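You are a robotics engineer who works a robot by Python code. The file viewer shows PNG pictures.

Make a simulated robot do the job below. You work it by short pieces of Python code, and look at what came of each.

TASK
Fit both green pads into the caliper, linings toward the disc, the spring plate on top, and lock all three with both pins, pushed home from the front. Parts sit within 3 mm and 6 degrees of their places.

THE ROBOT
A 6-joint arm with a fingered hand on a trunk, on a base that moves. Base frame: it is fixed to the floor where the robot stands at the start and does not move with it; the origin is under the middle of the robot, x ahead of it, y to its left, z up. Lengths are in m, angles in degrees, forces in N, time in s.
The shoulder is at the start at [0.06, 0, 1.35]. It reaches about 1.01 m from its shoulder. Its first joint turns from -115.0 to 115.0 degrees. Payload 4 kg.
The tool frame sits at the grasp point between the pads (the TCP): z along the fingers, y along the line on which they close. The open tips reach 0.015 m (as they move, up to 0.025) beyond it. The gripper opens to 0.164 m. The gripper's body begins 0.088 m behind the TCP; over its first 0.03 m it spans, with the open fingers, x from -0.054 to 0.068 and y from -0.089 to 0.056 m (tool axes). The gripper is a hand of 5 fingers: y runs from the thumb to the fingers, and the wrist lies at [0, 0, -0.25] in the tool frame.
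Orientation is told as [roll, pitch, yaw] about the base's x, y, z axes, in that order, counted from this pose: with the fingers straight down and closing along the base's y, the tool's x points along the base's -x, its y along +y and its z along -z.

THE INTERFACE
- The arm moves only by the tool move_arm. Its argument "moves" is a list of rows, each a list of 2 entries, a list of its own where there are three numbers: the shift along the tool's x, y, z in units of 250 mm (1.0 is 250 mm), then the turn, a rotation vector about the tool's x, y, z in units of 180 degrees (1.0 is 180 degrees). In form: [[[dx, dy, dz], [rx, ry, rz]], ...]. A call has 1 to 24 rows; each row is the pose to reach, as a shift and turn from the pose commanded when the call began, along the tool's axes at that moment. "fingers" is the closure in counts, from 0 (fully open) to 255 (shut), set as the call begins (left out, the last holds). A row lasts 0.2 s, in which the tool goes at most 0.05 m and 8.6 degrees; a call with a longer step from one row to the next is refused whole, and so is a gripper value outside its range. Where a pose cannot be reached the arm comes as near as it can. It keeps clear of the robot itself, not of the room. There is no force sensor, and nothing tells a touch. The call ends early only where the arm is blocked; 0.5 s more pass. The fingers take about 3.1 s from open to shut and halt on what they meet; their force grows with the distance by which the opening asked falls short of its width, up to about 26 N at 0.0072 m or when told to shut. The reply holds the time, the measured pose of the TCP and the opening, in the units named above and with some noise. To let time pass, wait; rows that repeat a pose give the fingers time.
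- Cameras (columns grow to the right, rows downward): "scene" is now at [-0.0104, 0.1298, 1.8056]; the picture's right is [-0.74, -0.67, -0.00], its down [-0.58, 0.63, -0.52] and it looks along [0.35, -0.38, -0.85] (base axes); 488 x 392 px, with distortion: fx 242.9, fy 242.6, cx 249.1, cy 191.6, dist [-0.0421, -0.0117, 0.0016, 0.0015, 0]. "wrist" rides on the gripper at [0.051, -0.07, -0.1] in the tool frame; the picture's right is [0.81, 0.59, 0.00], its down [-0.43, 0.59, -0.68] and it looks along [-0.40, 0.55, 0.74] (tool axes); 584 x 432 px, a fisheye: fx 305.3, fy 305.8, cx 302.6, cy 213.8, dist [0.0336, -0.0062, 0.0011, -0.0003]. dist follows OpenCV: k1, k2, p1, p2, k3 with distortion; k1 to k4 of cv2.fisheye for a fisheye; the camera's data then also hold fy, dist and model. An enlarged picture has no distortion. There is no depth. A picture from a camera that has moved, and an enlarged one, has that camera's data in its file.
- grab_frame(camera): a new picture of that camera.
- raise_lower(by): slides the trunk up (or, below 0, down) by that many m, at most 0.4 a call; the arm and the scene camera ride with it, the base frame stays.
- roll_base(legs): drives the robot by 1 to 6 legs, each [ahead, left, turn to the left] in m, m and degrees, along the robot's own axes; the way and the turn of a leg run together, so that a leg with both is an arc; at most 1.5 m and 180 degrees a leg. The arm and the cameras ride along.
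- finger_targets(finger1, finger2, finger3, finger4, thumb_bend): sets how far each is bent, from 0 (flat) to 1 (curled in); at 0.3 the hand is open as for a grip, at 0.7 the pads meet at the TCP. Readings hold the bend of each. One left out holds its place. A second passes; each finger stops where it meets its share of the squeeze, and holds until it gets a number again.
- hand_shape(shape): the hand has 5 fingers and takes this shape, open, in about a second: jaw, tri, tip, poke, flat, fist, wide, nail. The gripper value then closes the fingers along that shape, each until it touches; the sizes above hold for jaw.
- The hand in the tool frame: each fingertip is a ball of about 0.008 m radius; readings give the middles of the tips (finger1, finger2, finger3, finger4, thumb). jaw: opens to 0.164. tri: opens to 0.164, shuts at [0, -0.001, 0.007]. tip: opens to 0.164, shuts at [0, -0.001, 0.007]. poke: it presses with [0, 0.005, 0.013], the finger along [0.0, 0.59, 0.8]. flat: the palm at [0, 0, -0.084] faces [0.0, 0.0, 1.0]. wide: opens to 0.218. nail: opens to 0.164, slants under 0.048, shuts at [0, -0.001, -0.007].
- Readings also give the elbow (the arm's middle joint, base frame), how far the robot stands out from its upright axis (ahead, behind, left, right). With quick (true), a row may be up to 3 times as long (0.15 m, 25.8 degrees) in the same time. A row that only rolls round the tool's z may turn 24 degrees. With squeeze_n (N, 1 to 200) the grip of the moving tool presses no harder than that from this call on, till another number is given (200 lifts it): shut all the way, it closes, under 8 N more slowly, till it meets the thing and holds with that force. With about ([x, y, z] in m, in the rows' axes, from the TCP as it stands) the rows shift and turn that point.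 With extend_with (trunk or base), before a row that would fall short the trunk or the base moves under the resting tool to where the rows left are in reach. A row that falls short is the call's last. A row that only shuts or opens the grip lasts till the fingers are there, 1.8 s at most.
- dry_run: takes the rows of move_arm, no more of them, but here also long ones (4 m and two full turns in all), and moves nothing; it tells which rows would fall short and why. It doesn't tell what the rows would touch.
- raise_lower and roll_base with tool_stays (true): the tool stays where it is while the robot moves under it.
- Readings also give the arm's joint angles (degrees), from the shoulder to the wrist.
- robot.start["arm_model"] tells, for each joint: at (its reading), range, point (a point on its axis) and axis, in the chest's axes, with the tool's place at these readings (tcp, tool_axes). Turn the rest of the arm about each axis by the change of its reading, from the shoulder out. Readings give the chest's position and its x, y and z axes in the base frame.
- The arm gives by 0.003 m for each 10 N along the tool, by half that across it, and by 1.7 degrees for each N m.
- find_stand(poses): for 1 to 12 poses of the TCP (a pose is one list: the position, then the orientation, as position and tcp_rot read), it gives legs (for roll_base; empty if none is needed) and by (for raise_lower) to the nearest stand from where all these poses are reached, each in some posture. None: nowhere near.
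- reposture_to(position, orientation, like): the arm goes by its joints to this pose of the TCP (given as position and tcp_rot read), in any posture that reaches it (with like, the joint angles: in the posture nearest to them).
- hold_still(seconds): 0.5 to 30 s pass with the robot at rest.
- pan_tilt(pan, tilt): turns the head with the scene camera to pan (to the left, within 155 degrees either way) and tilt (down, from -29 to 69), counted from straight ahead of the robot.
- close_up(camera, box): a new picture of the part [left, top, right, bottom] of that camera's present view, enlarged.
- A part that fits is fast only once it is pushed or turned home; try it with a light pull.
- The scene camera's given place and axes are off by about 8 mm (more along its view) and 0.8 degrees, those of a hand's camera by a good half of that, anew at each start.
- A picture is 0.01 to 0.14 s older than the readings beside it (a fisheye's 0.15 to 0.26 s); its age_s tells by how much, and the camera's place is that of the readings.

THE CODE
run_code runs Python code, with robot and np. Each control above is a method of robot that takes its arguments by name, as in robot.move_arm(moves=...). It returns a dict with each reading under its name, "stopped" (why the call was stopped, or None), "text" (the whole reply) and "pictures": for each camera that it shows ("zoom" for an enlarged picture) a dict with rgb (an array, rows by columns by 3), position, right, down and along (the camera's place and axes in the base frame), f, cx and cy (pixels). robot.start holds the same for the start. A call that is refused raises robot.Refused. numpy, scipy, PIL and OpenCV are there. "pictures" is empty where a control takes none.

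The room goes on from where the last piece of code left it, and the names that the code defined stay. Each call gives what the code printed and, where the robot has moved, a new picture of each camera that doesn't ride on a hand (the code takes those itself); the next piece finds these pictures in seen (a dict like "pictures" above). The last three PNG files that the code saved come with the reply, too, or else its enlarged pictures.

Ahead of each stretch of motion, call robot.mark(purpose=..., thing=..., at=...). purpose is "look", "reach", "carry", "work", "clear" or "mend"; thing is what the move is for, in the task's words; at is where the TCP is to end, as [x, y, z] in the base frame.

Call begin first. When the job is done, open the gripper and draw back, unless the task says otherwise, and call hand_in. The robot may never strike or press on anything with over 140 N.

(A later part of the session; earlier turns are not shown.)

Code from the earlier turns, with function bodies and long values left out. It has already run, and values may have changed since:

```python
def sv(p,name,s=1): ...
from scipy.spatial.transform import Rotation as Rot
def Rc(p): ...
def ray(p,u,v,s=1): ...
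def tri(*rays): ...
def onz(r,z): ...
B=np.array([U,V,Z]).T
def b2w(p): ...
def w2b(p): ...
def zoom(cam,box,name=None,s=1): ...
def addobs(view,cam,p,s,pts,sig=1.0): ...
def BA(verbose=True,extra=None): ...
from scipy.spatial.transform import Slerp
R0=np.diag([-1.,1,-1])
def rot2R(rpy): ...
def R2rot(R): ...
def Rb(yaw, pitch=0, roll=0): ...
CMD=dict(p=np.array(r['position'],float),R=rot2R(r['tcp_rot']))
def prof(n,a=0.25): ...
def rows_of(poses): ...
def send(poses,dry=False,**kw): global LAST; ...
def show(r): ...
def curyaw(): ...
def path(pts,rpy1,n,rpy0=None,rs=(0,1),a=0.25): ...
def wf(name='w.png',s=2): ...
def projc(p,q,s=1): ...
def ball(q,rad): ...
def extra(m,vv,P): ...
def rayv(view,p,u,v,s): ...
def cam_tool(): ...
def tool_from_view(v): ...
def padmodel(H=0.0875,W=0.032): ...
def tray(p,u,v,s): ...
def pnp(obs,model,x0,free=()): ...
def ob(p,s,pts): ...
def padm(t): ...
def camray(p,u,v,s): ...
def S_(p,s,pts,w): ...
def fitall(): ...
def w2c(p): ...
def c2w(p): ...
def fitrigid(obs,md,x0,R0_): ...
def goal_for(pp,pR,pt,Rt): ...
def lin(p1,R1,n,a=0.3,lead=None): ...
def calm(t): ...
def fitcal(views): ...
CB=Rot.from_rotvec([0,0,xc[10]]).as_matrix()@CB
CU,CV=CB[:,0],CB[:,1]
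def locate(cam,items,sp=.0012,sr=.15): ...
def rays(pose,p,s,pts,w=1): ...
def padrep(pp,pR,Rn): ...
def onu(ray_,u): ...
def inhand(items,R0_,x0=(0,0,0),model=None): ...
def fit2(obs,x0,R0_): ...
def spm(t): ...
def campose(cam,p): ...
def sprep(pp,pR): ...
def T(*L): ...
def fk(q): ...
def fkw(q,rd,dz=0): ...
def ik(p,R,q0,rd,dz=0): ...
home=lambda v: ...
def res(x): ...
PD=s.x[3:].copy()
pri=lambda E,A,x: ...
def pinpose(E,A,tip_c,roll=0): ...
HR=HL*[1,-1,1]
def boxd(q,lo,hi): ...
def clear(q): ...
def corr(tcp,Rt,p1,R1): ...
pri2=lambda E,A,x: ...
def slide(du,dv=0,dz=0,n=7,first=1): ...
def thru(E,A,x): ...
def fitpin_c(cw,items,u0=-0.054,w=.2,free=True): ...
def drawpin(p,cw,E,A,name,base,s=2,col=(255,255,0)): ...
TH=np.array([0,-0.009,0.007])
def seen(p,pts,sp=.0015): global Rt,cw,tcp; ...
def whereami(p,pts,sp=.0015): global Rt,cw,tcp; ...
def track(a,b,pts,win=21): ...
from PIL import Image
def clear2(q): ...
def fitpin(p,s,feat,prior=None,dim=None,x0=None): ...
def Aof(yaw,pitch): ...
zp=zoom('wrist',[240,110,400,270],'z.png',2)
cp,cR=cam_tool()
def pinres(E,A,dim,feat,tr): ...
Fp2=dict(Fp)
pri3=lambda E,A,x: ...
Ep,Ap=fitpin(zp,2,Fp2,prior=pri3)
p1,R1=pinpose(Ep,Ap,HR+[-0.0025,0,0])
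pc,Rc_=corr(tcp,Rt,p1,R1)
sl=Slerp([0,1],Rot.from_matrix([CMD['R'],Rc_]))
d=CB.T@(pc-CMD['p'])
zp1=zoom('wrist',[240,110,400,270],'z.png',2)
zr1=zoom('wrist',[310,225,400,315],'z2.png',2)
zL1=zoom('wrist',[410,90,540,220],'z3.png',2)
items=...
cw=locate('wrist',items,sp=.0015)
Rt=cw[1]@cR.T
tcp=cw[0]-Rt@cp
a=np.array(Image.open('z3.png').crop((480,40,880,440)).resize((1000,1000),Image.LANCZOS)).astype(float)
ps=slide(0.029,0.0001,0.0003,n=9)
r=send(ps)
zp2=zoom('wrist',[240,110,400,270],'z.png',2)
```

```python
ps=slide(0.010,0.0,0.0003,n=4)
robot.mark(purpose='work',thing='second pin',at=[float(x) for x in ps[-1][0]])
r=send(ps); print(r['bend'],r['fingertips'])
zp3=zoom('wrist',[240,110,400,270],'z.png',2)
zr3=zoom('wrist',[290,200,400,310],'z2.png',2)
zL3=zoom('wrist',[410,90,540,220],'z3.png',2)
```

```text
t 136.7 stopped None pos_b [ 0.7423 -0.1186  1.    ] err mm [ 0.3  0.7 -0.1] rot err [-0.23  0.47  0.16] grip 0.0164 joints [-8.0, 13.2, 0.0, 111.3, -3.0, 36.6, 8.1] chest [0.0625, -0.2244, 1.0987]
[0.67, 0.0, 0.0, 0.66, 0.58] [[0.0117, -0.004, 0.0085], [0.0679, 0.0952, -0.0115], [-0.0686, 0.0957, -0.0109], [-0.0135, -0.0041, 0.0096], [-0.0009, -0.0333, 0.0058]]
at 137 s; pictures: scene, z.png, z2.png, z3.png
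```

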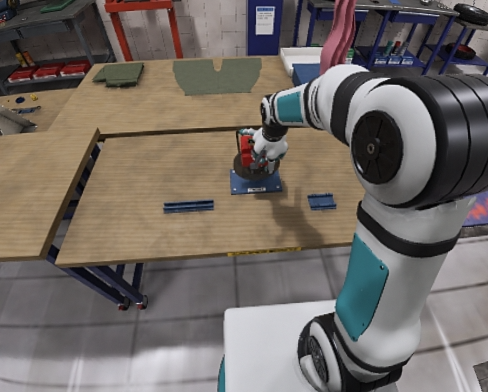

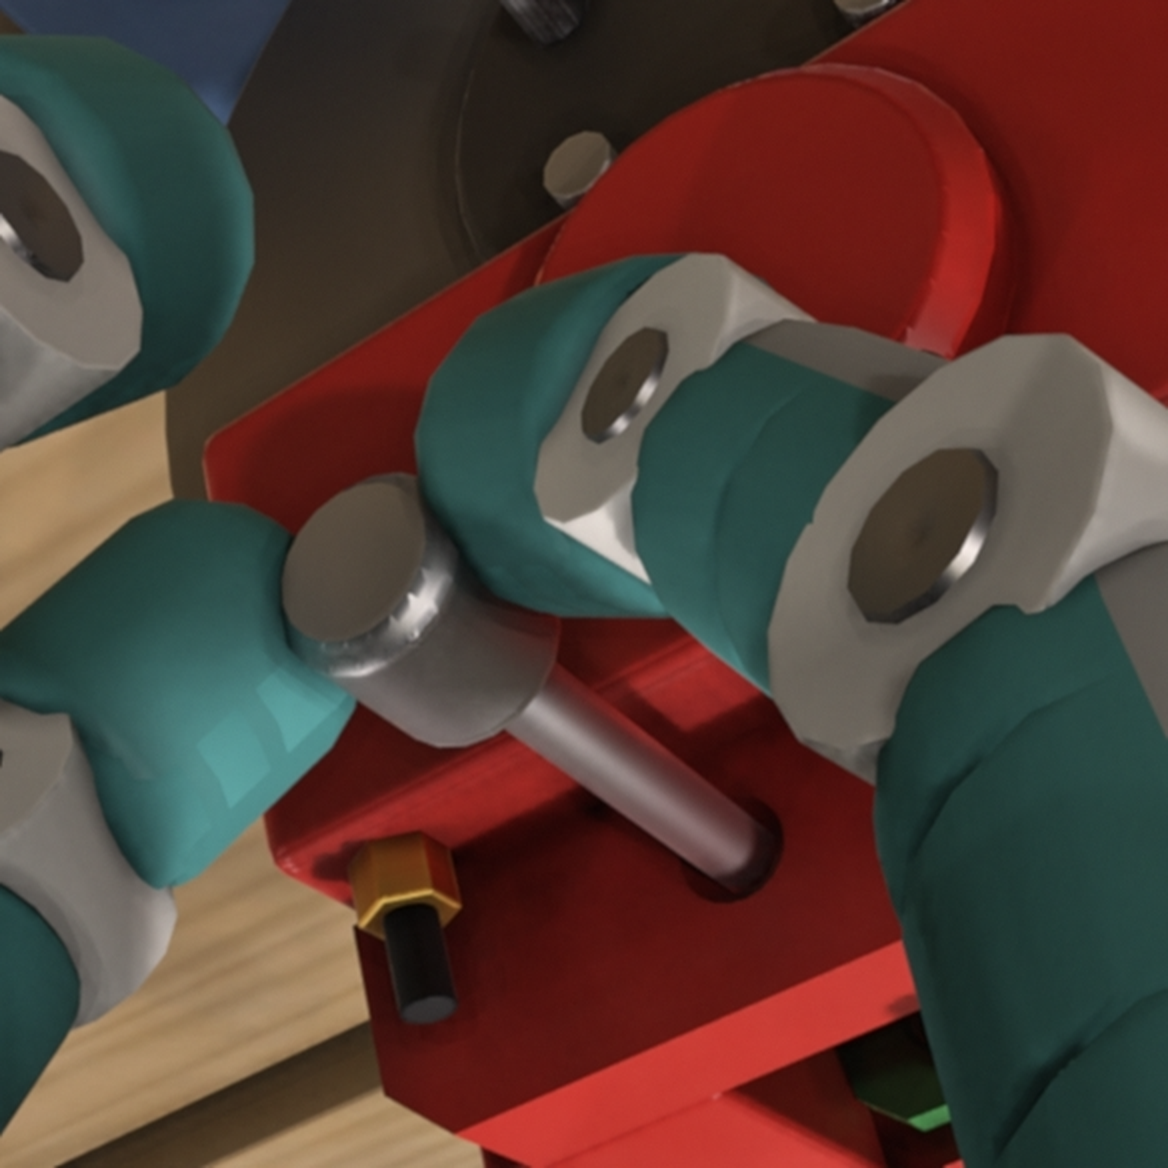

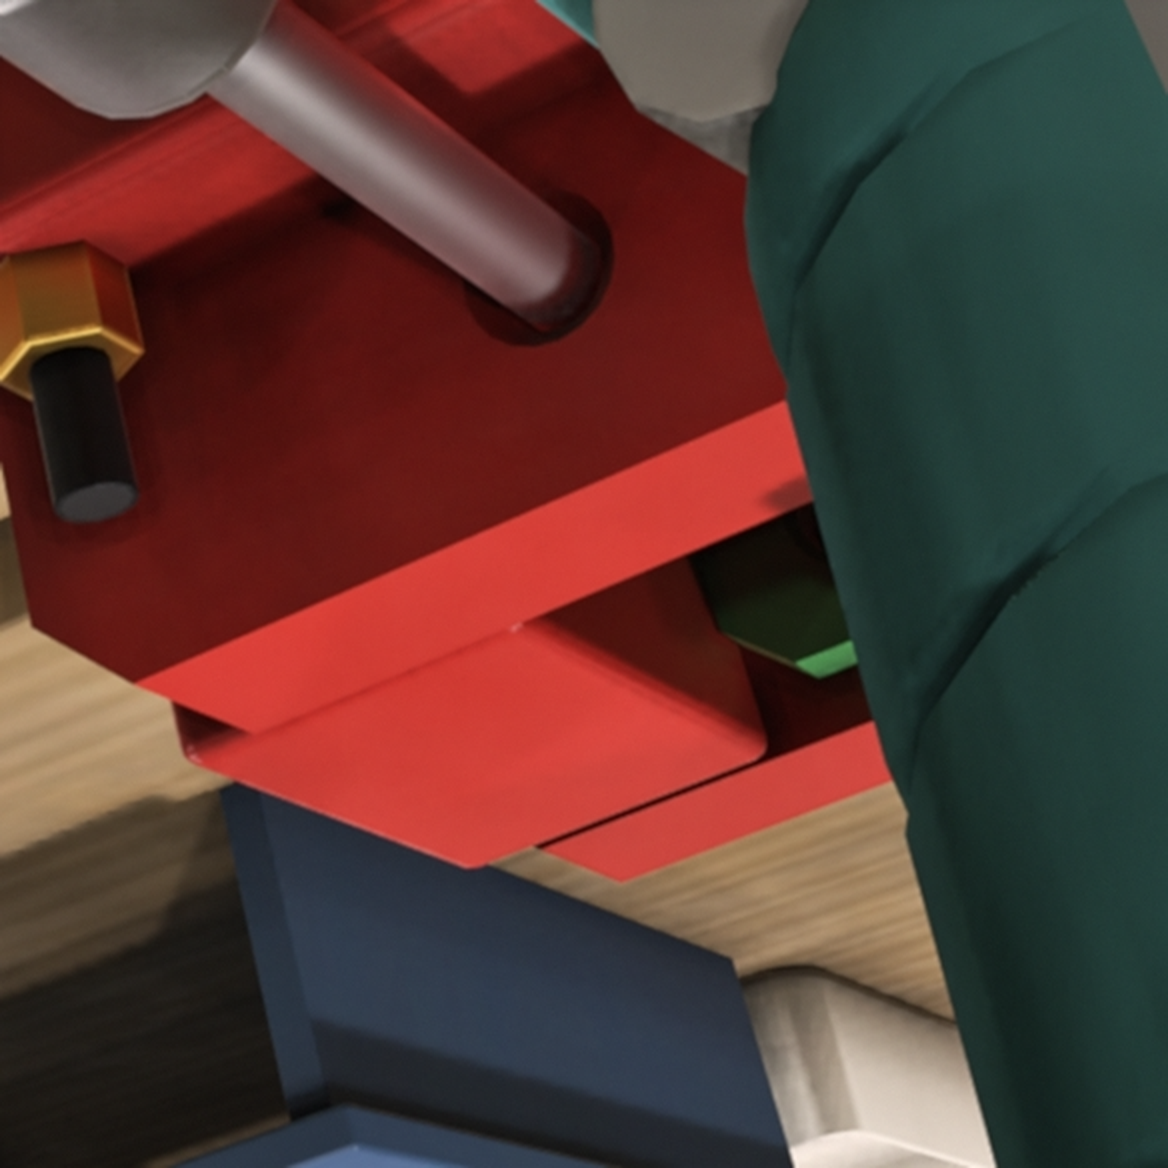

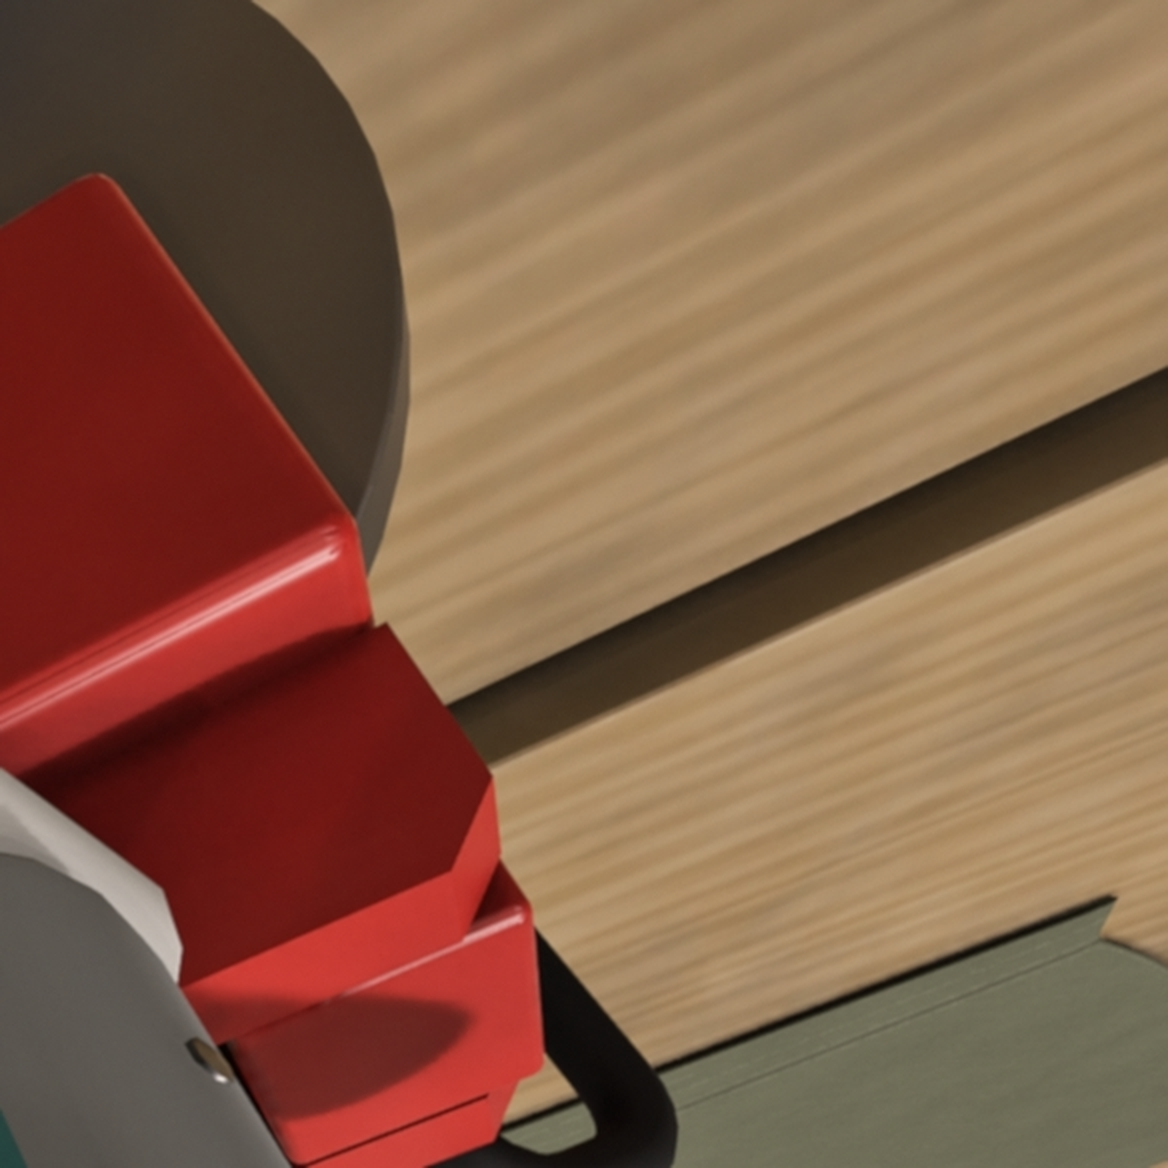

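```python
sgn=-1
items=[(zr3,2,{'nip':(98,500),'fR0':(31,625),'fR1':(136,684),'fR2':(255,735),'rR2':(538,847),'rR1':(622,882),'hFR':(540,270)}),(zL3,2,{'fL0':(493,776),'fL1':(452,869),'fL2':(464,939),'rL2':(487,1097)})]
cw=locate('wrist',items,sp=.0015)
Rt=cw[1]@cR.T; tcp=cw[0]-Rt@cp
print('tcp seen',w2c(tcp)*1e3,'cmd',w2c(CMD['p'])*1e3,'read',w2c(np.array(r['position']))*1e3,'rot',np.degrees(CB.T@Rot.from_matrix(Rt@CMD['R'].T).as_rotvec()))
F3_={'end':[(354,562)],'head':[(330,679),(400,727)],'rim':[(559,630),(551,668),(505,726),(455,747)],'shaft':[(570,674),(660,742),(750,812),(520,740),(610,803),(700,868)]}
Ew,Aw=fitpin_c(cw,[(zp3,2,F3_)],u0=-0.067)
drawpin(zp3,cw,Ew,Aw,'z1.png','z.png')
print(TH, 'thumb at .69 would be',w2c(tcp+Rt@TH)*1e3, np.round(Rot.from_matrix(B.T@CMD['R']@R0.T).as_euler('xyz',degrees=True),2))
```

```text
wrist shift [-1.8 -0.2 -1.7] [-0.01  0.02 -0.01] res px [1.2 1.8 2.5 2.  1.1 0.5 0.4 0.2 0.7 0.3 0.2]
tcp seen [-60.8969 -20.7252  -6.5267] cmd [-59.4941 -20.3673  -4.4022] read [-59.156  -19.676   -4.4838] rot [-0.3005  0.5146  0.0631]
end [-68.0531 -21.5496 -14.3604] tip [ 19.4664 -20.6076 -12.9139] gap head-wall 39.85401961737024 off [ 0.2675 -0.2513] dir [0.6167 0.947 ] [ 0.01 -0.11  0.11 -0.04  0.04 -0.05 -0.02 -0.06  0.04 -0.08  0.06  0.09  0.01 -0.04  0.04  0.11 -0.1   0.04  0.06]
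[ 0.    -0.009  0.007] thumb at .69 would be [-67.1338 -20.8435 -16.0706] [ 19.48   0.31 -87.76]
at 137 s; pictures: z1.png
```

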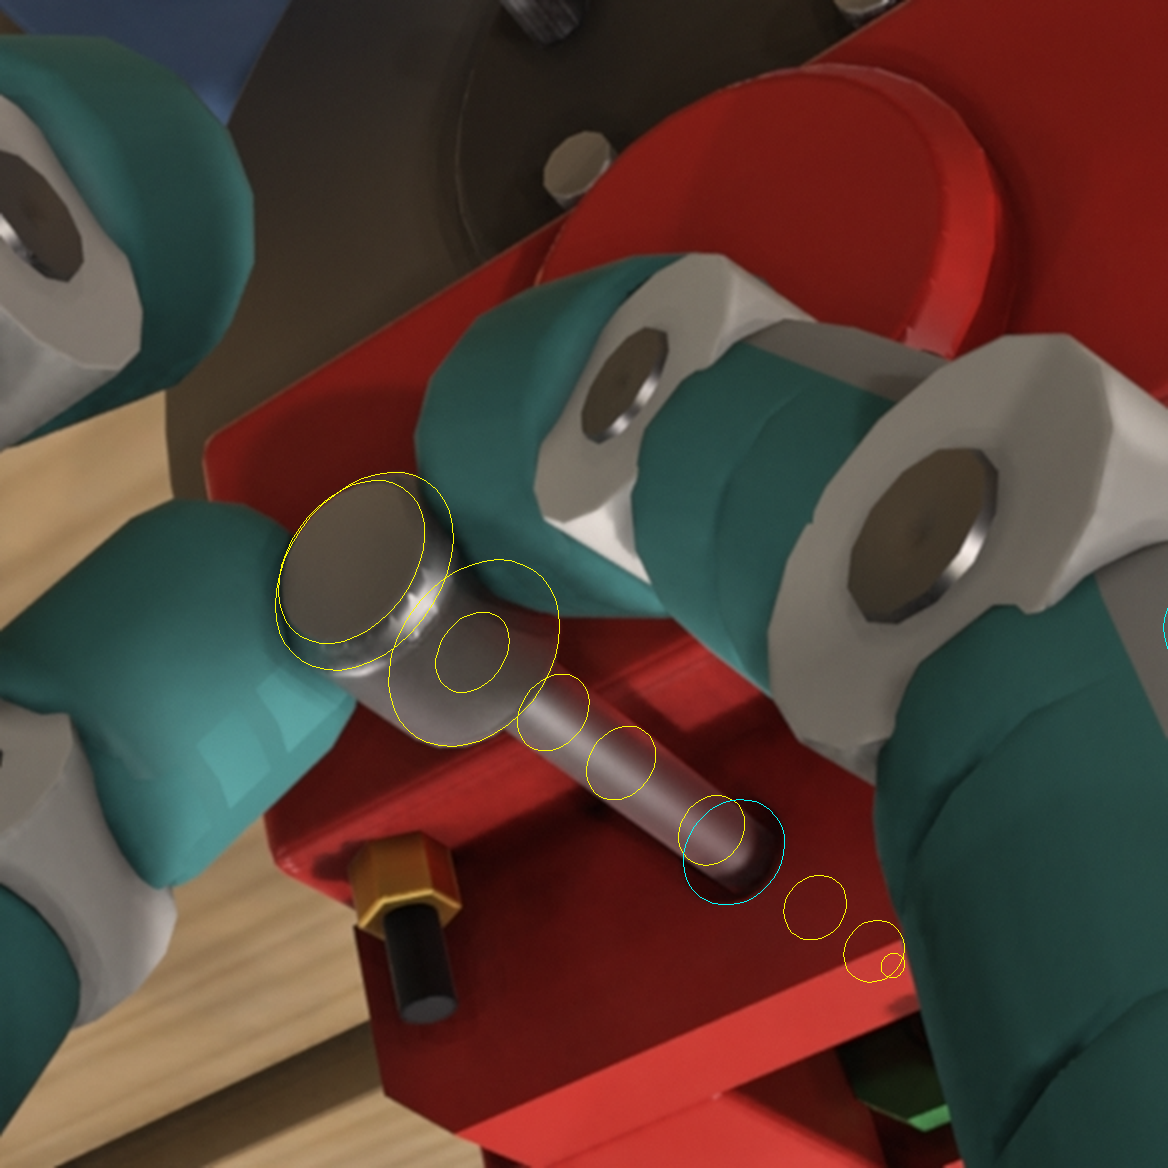

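```python
pb=c2w(np.array([-0.0715,-0.0205,-0.0040])); Rbk=Rb(-88.3,0,19.2)
robot.mark(purpose='work',thing='second pin',at=[float(x) for x in pb])
r=robot.finger_targets(finger1=0.33,finger4=0.33); print(r['bend'])
r=send(lin(pb,Rbk,3)); print(r['bend'])
r=robot.finger_targets(thumb_bend=0.69); print(r['bend'],r['fingertips'])
zp4=zoom('wrist',[240,100,440,300],'z.png',2)
pw=wf('w.png',2)
```

```text
[0.47, 0.0, 0.0, 0.47, 0.58]
t 139.0 stopped None pos_b [ 0.7305 -0.1194  0.9997] err mm [ 0.6  0.3 -0.8] rot err [0.1 0.  0.1] grip 0.0643 joints [-8.3, 11.6, 0.0, 113.4, -3.6, 35.9, 9.4] chest [0.0628, -0.2245, 1.0987]
[0.33, 0.0, 0.0, 0.34, 0.59]
[0.33, 0.0, 0.0, 0.33, 0.7] [[0.0785, -0.0261, 0.0068], [0.0679, 0.0952, -0.0115], [-0.0686, 0.0957, -0.0109], [-0.0786, -0.0252, 0.007], [-0.0003, -0.007, 0.0039]]
at 140 s; pictures: scene, z.png, w.png
```

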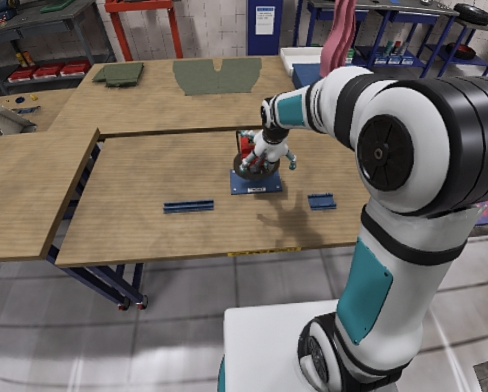

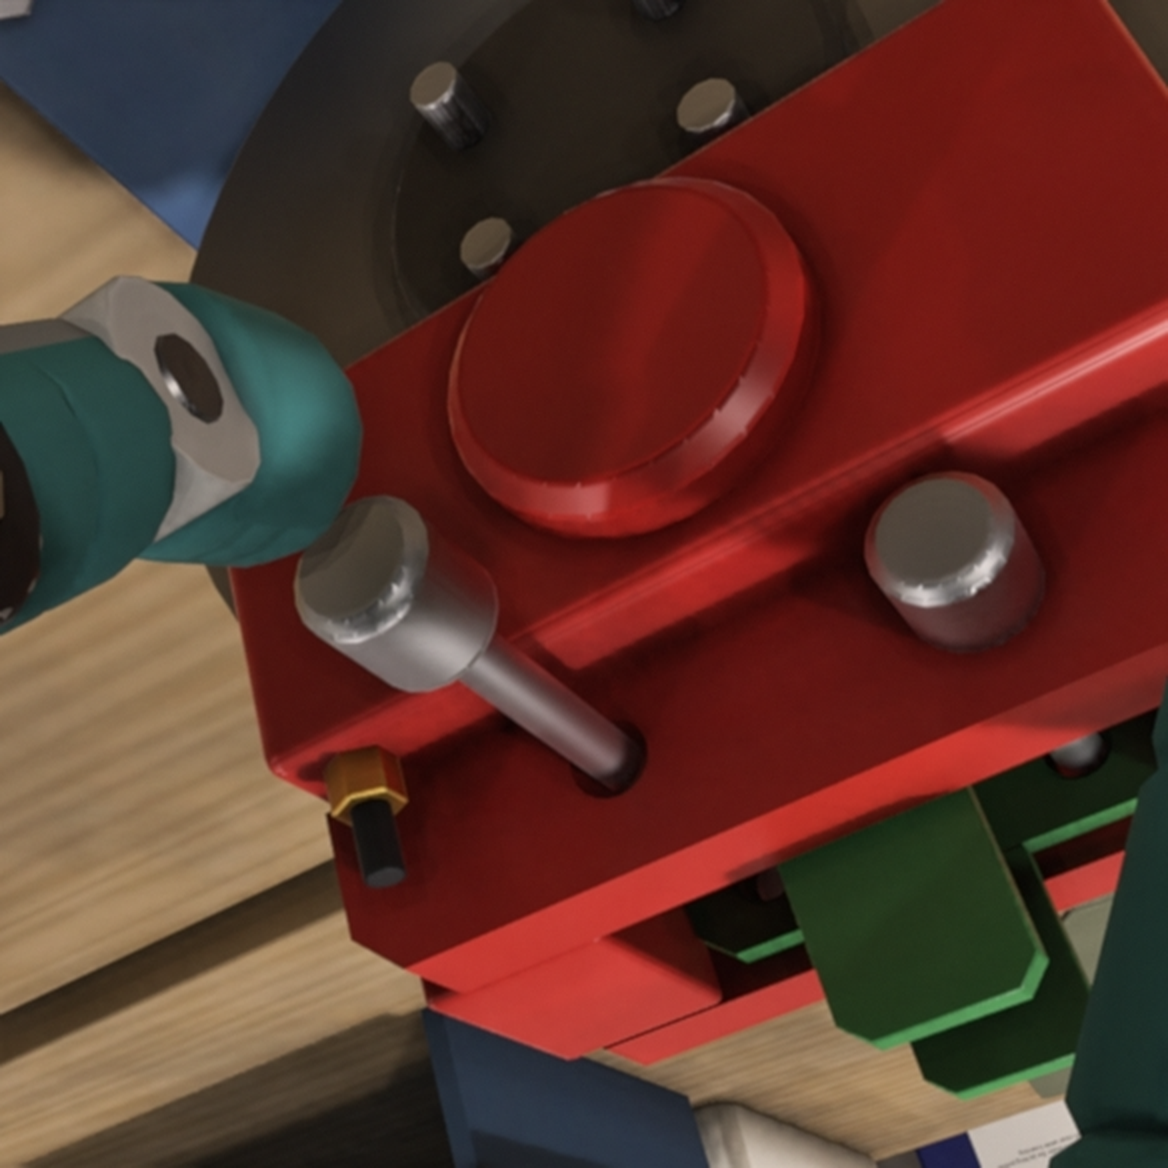

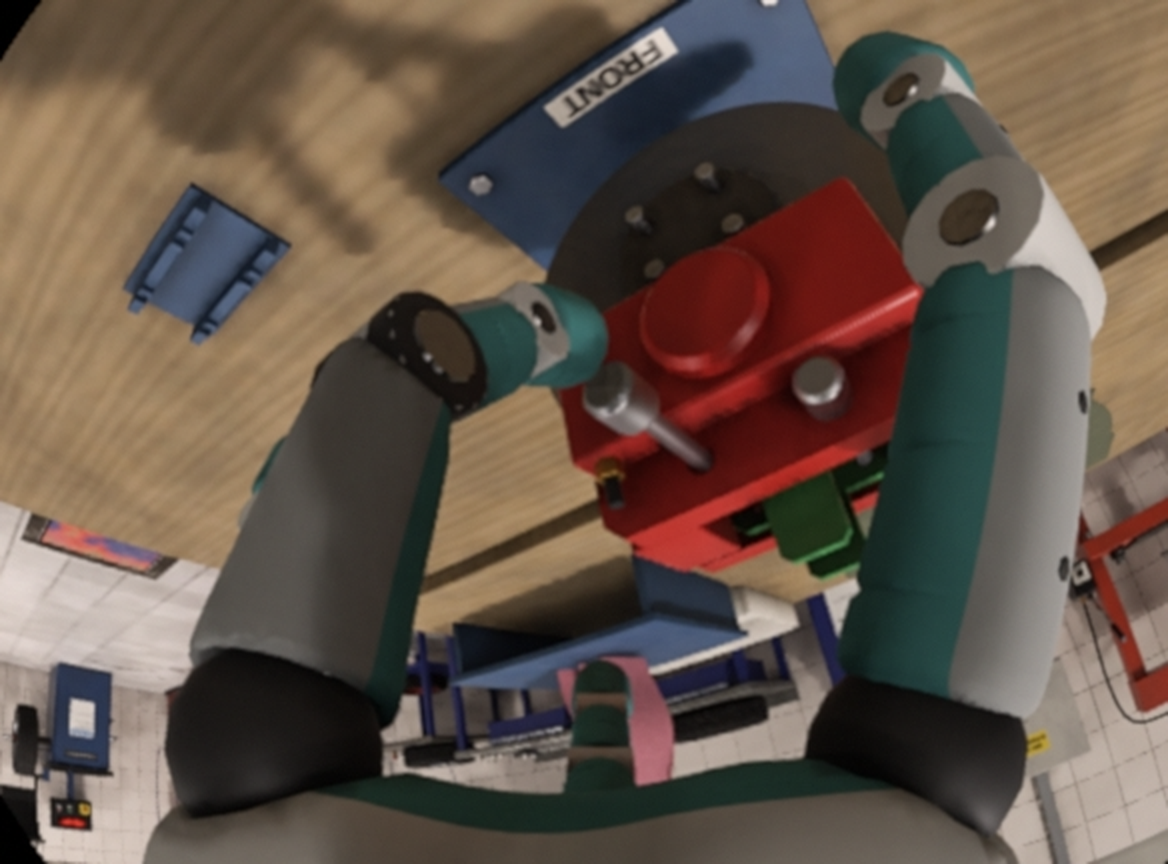

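```python
zp4=zoom('wrist',[240,100,440,300],'z.png',2)
zL4=zoom('wrist',[370,130,470,230],'z2.png',2)
zR4=zoom('wrist',[270,160,380,270],'z3.png',2)
pts={'nip':(385,877),'fR0':(352,939),'fR1':(408,970),'fR2':(461,991),'rR2':(604,1048),'rR1':(646,1065),'hFR':(609,760)}
whereami(zp4,pts)
print('thumb nominal',w2c(tcp+Rt@TH)*1e3)
F4={'end':[(358,556)],'head':[(320,636),(385,680),(430,531),(480,568)],'rim':[(498,605),(490,641),(460,678),(420,692)],'shaft':[(500,645),(560,687),(620,730),(475,692),(530,732),(590,773)]}
Ew,Aw=fitpin_c(cw,[(zp4,2,F4)],u0=-0.067)
drawpin(zp4,cw,Ew,Aw,'z.png','z.png')
```

```text
wrist shift [ 0.4 -0.8  0.1] [-0.   -0.02 -0.03] res px [0.9 0.5 2.8 0.8 0.3 0.4 0.2]
tcp seen [-70.9862 -20.3974  -5.8064] cmd [-71.5 -20.5  -4. ] rot [0.0384 0.1396 0.0663] thumb [-76.3255 -20.7482 -11.7788]
thumb nominal [-77.2065 -20.4547 -15.3618]
end [-64.0127 -22.4129 -16.4814] tip [ 23.3759 -20.2969 -11.857 ] gap head-wall 35.83493764095004 off [ 0.1276 -0.3644] dir [1.3873 3.032 ] [ 0.39 -0.01  0.41  0.03  0.03 -0.2   0.11  0.06 -0.01 -0.04 -0.13 -0.59 -0.21  0.12 -0.1  -0.06 -0.24  0.05 -0.15  0.09  0.2 ]
at 140 s; pictures: z2.png, z3.png, z.png
```

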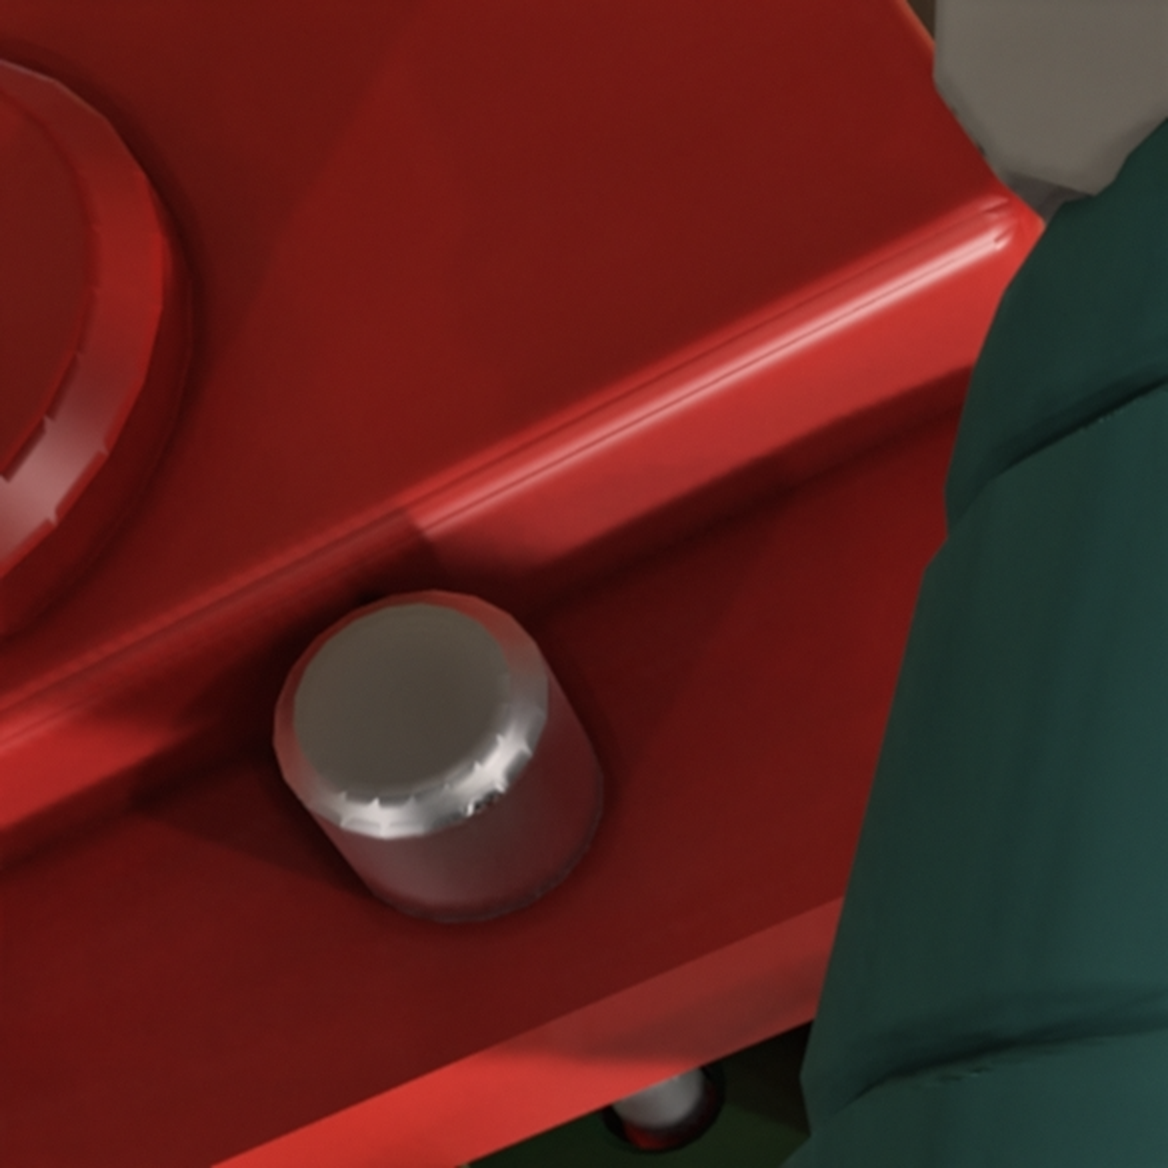

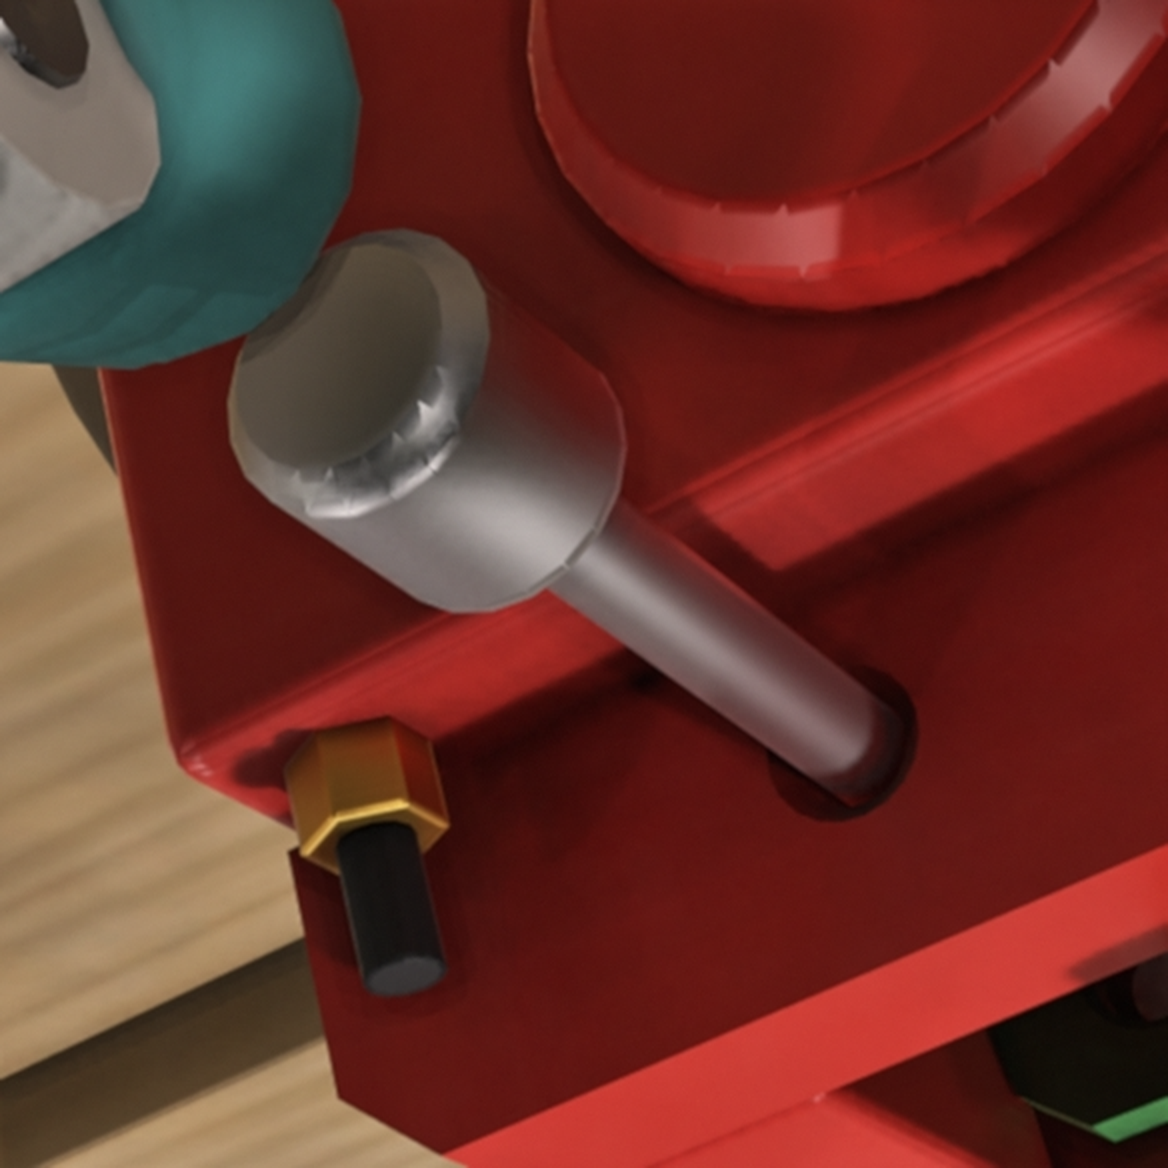

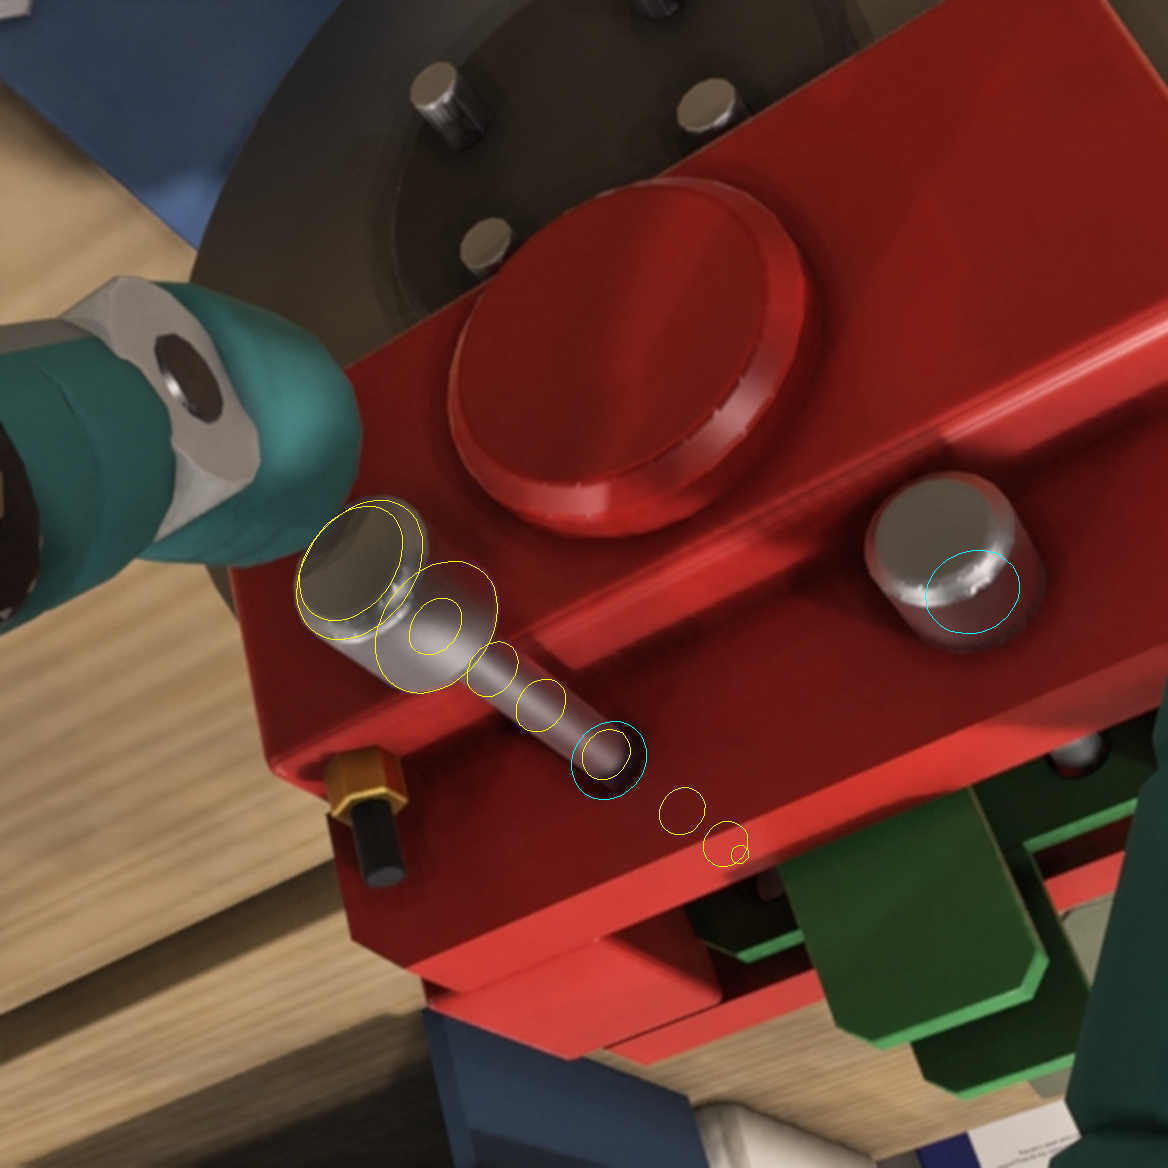

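```python
F4={'end':[(340,357)],'head':[(290,512),(420,600),(500,298),(595,366)],'rim':[(626,440),(615,510),(550,588),(480,612)],'shaft':[(650,520),(760,605),(870,693),(570,607),(680,687),(800,773)]}
cw=locate('wrist',[(zp4,2,pts),(zR4,2,{'nip':(408,973),'fR0':(337,1098),'fR1':(441,1155),'hFR':(843,743)})],sp=.0015)
sgn=-1; Ew,Aw=fitpin_c(cw,[(zR4,2,F4)],u0=-0.067)
drawpin(zR4,cw,Ew,Aw,'z3.png','z3.png')
FL={'end':[(403,701)],'head':[(330,838),(365,885),(560,685),(590,745)],'rim':[(604,790),(585,850),(530,903),(455,922)]}
sgn=1; EL,AL=fitpin_c(cw,[(zL4,2,FL)],u0=-0.029,w=1)
drawpin(zL4,cw,EL,AL,'z2.png','z2.png'); sgn=-1
```

```text
wrist shift [ 1.1 -1.3 -0.4] [ 0.04 -0.06  0.  ] res px [0.8 0.5 2.7 0.9 0.7 0.2 0.4 1.2 1.5 1.9 0.5]
end [-65.9467 -21.4152 -14.8826] tip [ 21.5549 -20.8717 -12.4738] gap head-wall 37.750529386844754 off [ 0.1109 -0.1599] dir [0.3559 1.5773] [ 0.02 -0.05  0.07 -0.01  0.   -0.25  0.17 -0.03  0.06 -0.01 -0.13 -0.03  0.06  0.01  0.    0.04  0.02  0.04 -0.06  0.02  0.11]
end [-28.8365  20.9533 -13.036 ] tip [ 58.6982  21.461  -13.2633] gap head-wall 0.6349161764774933 off [-0.08    0.0073] dir [ 0.3323 -0.1488] [-0.02 -0.12  0.05  0.04  0.12  0.04 -0.14 -0.02 -0.1  -0.01  0.03 -0.16  0.01  0.11 -0.05]
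at 140 s; pictures: z3.png, z2.png
```

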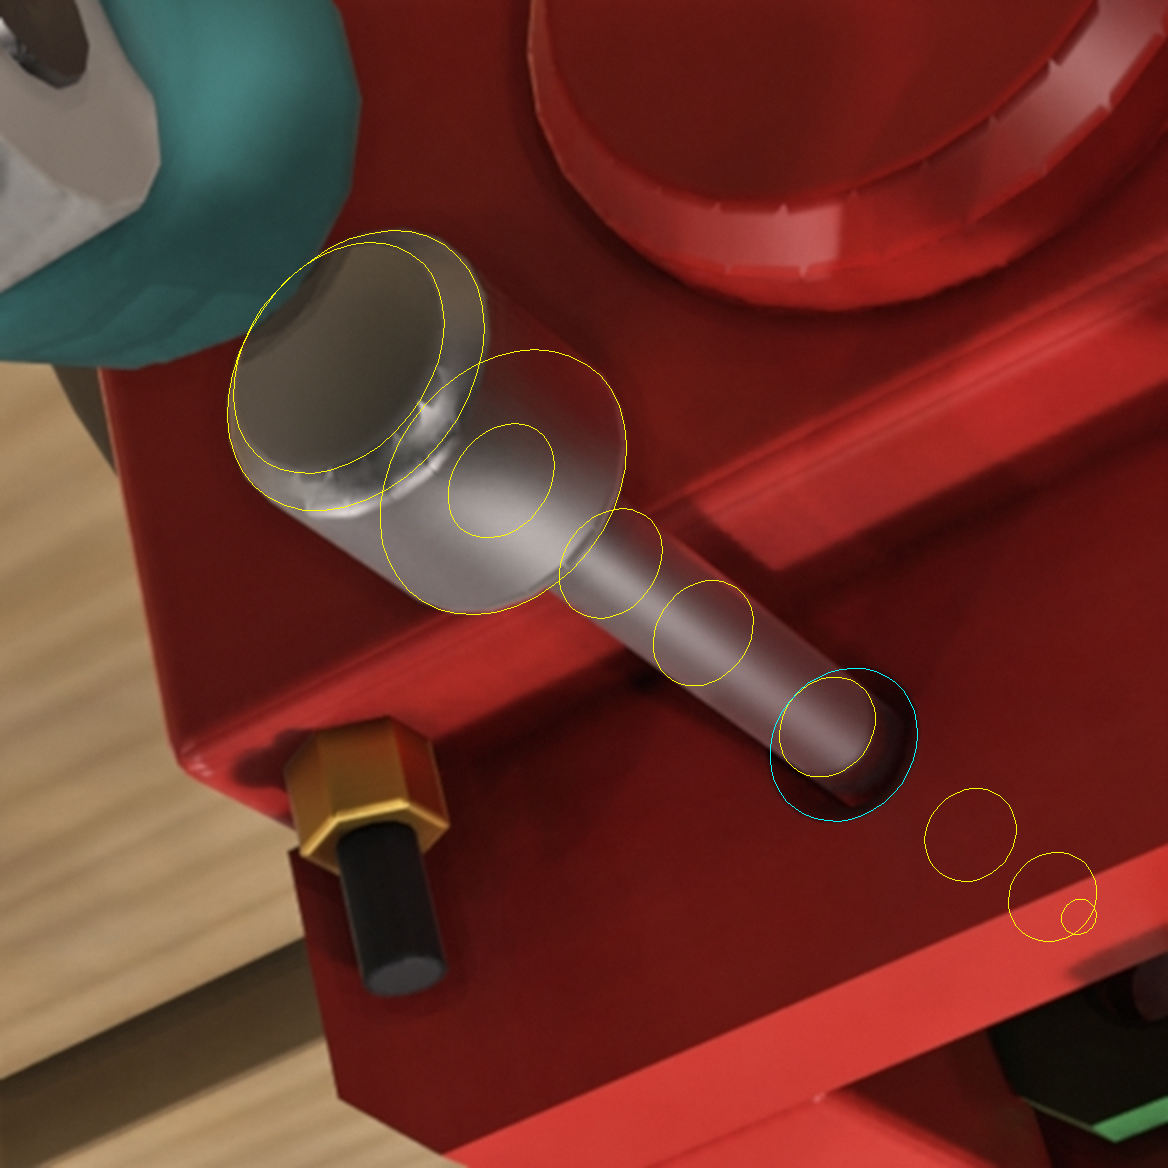

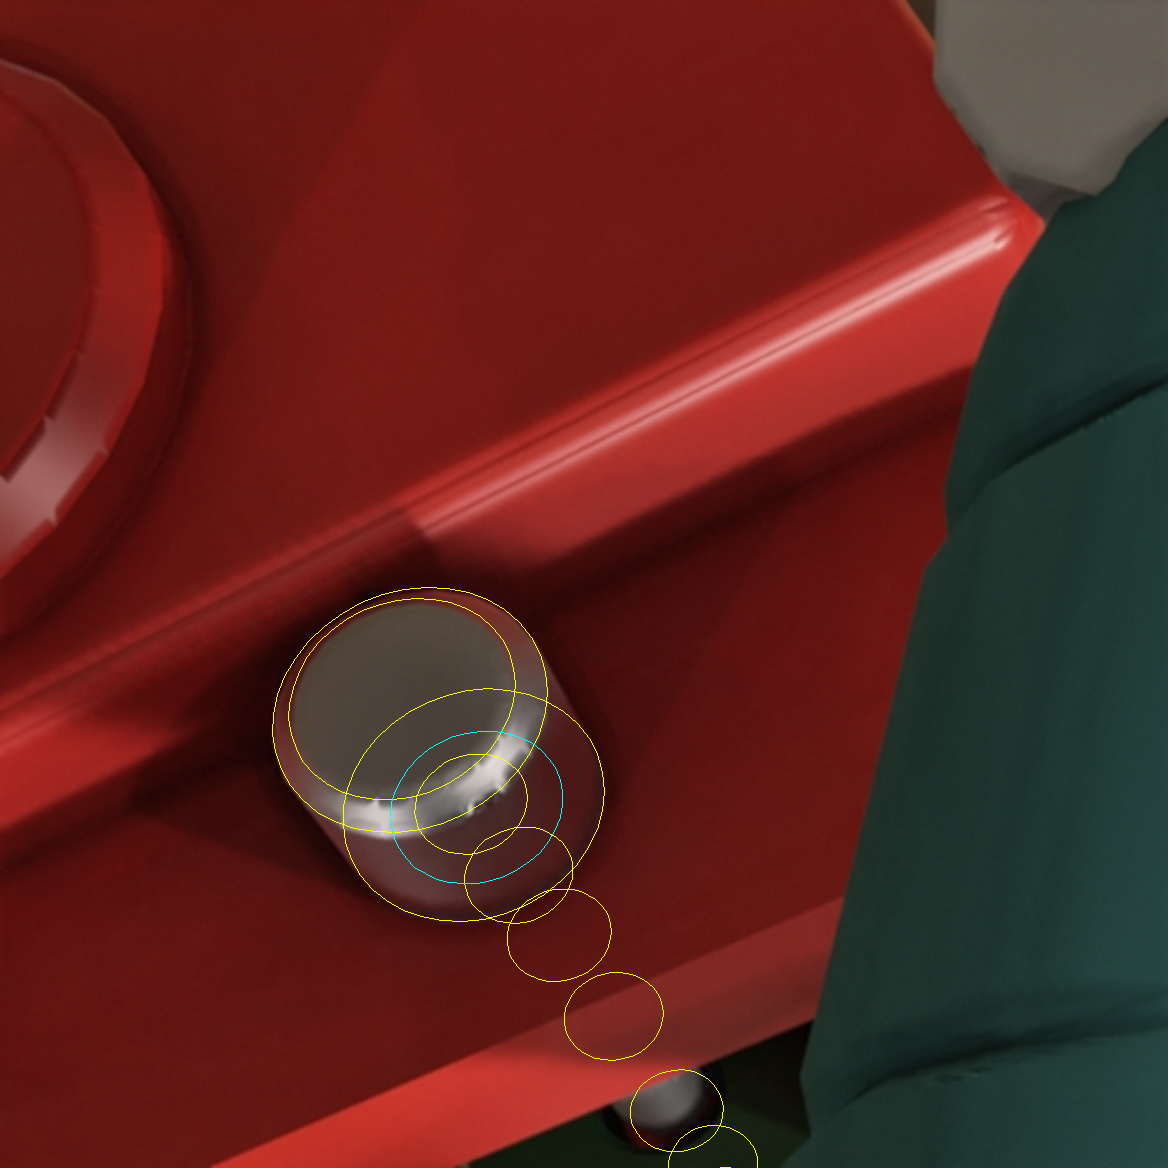

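```python
ps=slide(0.032,-0.0003,0.0,n=10)
robot.mark(purpose='work',thing='second pin',at=[float(x) for x in CMD['p']+CU*0.052])
r=send(ps); print(r['bend'],r['fingertips'][4])
zp5=zoom('wrist',[230,100,430,300],'z.png',2)
```

```text
t 142.4 stopped None pos_b [ 0.7622 -0.1196  0.9981] err mm [ 0.2 -0.4 -2.4] rot err [0.19 0.31 0.2 ] grip 0.0667 joints [-7.8, 16.1, 0.0, 107.5, -3.1, 37.6, 8.4] chest [0.0625, -0.2244, 1.0988]
[0.33, 0.0, 0.0, 0.33, 0.68] [-0.0001, -0.0064, 0.0021]
at 142 s; pictures: scene, z.png
```

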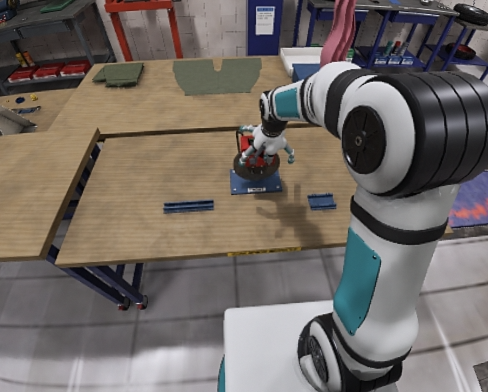

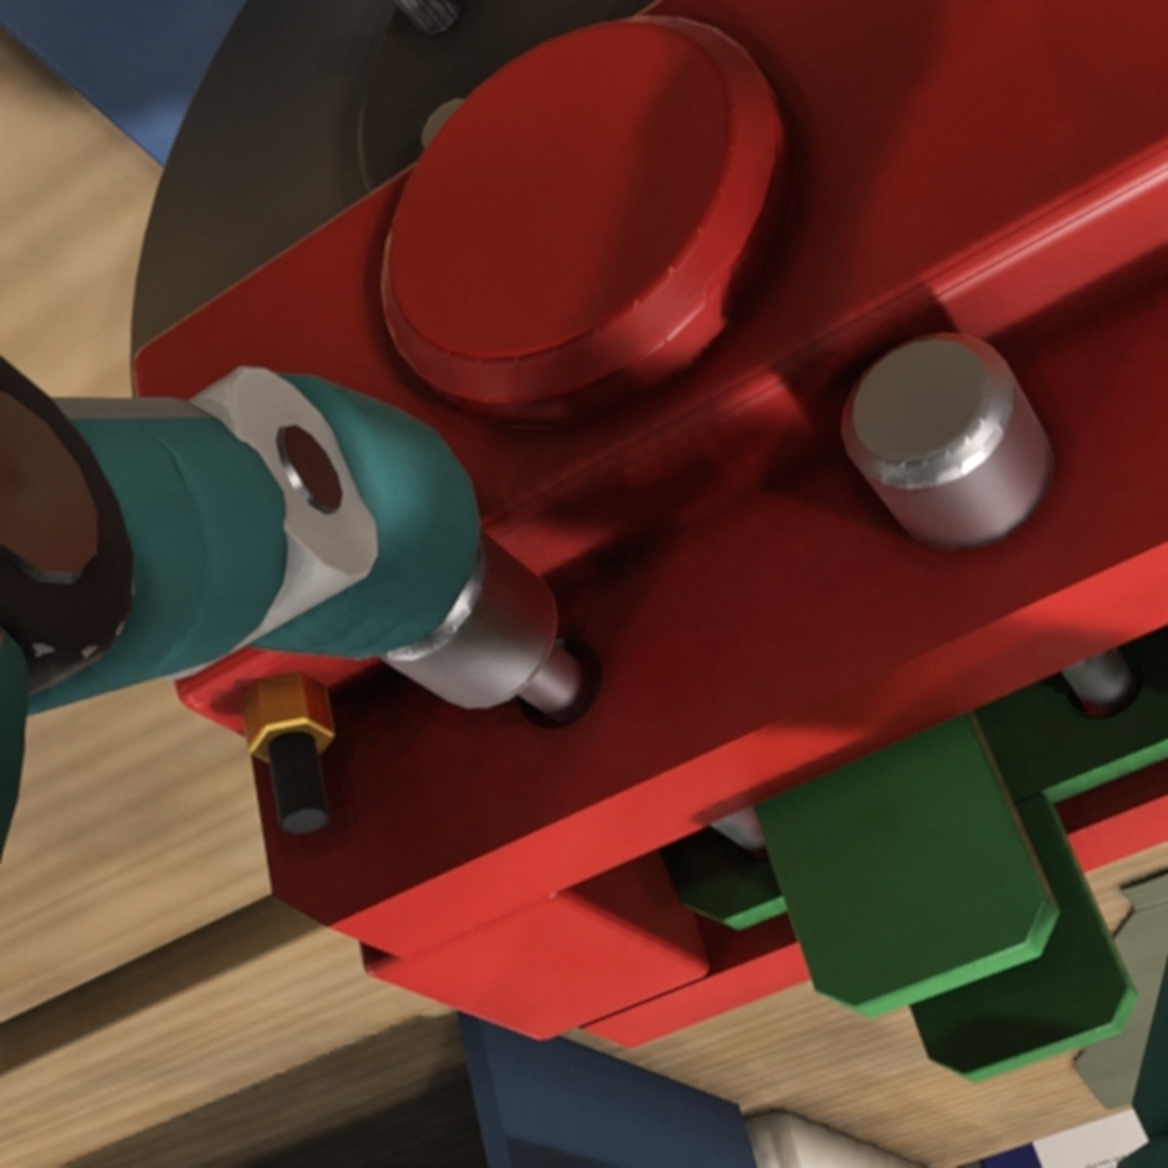

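```python
pts={'nip':(305,820),'fR0':(273,892),'fR1':(330,928),'fR2':(396,959),'rR2':(580,1027),'rR1':(634,1046),'hFR':(561,684)}
whereami(zp5,pts)
zR5=zoom('wrist',[280,170,360,250],'z3.png',2)
F5={'head':[(400,670),(450,699),(500,544),(540,579)],'rim':[(557,620),(551,655),(520,694),(480,708)],'shaft':[(565,649),(578,660),(525,701),(545,715)]}
sgn=-1; Ew,Aw=fitpin_c(cw,[(zp5,2,F5)],u0=-0.04,w=.5)
drawpin(zp5,cw,Ew,Aw,'z.png','z.png')
```

```text
wrist shift [-0.3  0.4 -1.1] [ 0.01 -0.05 -0.07] res px [0.1 1.3 2.3 3.7 0.7 1.8 0.1]
tcp seen [-42.1662 -21.5355  -7.826 ] cmd [-39.5 -20.8  -4. ] rot [-0.0283  0.4455  0.1774] thumb [-47.5496 -21.7029 -11.8722]
end [-41.2787 -21.4824 -12.9196] tip [ 46.256  -20.9767 -13.1805] gap head-wall 13.07713328035938 off [-0.1243  0.0782] dir [ 0.331  -0.1708] [ 0.03 -0.17  0.07 -0.14 -0.11  0.05  0.07 -0.04  0.12  0.02  0.14  0.18 -0.12  0.08  0.06 -0.03]
at 142 s; pictures: z3.png, z.png
```

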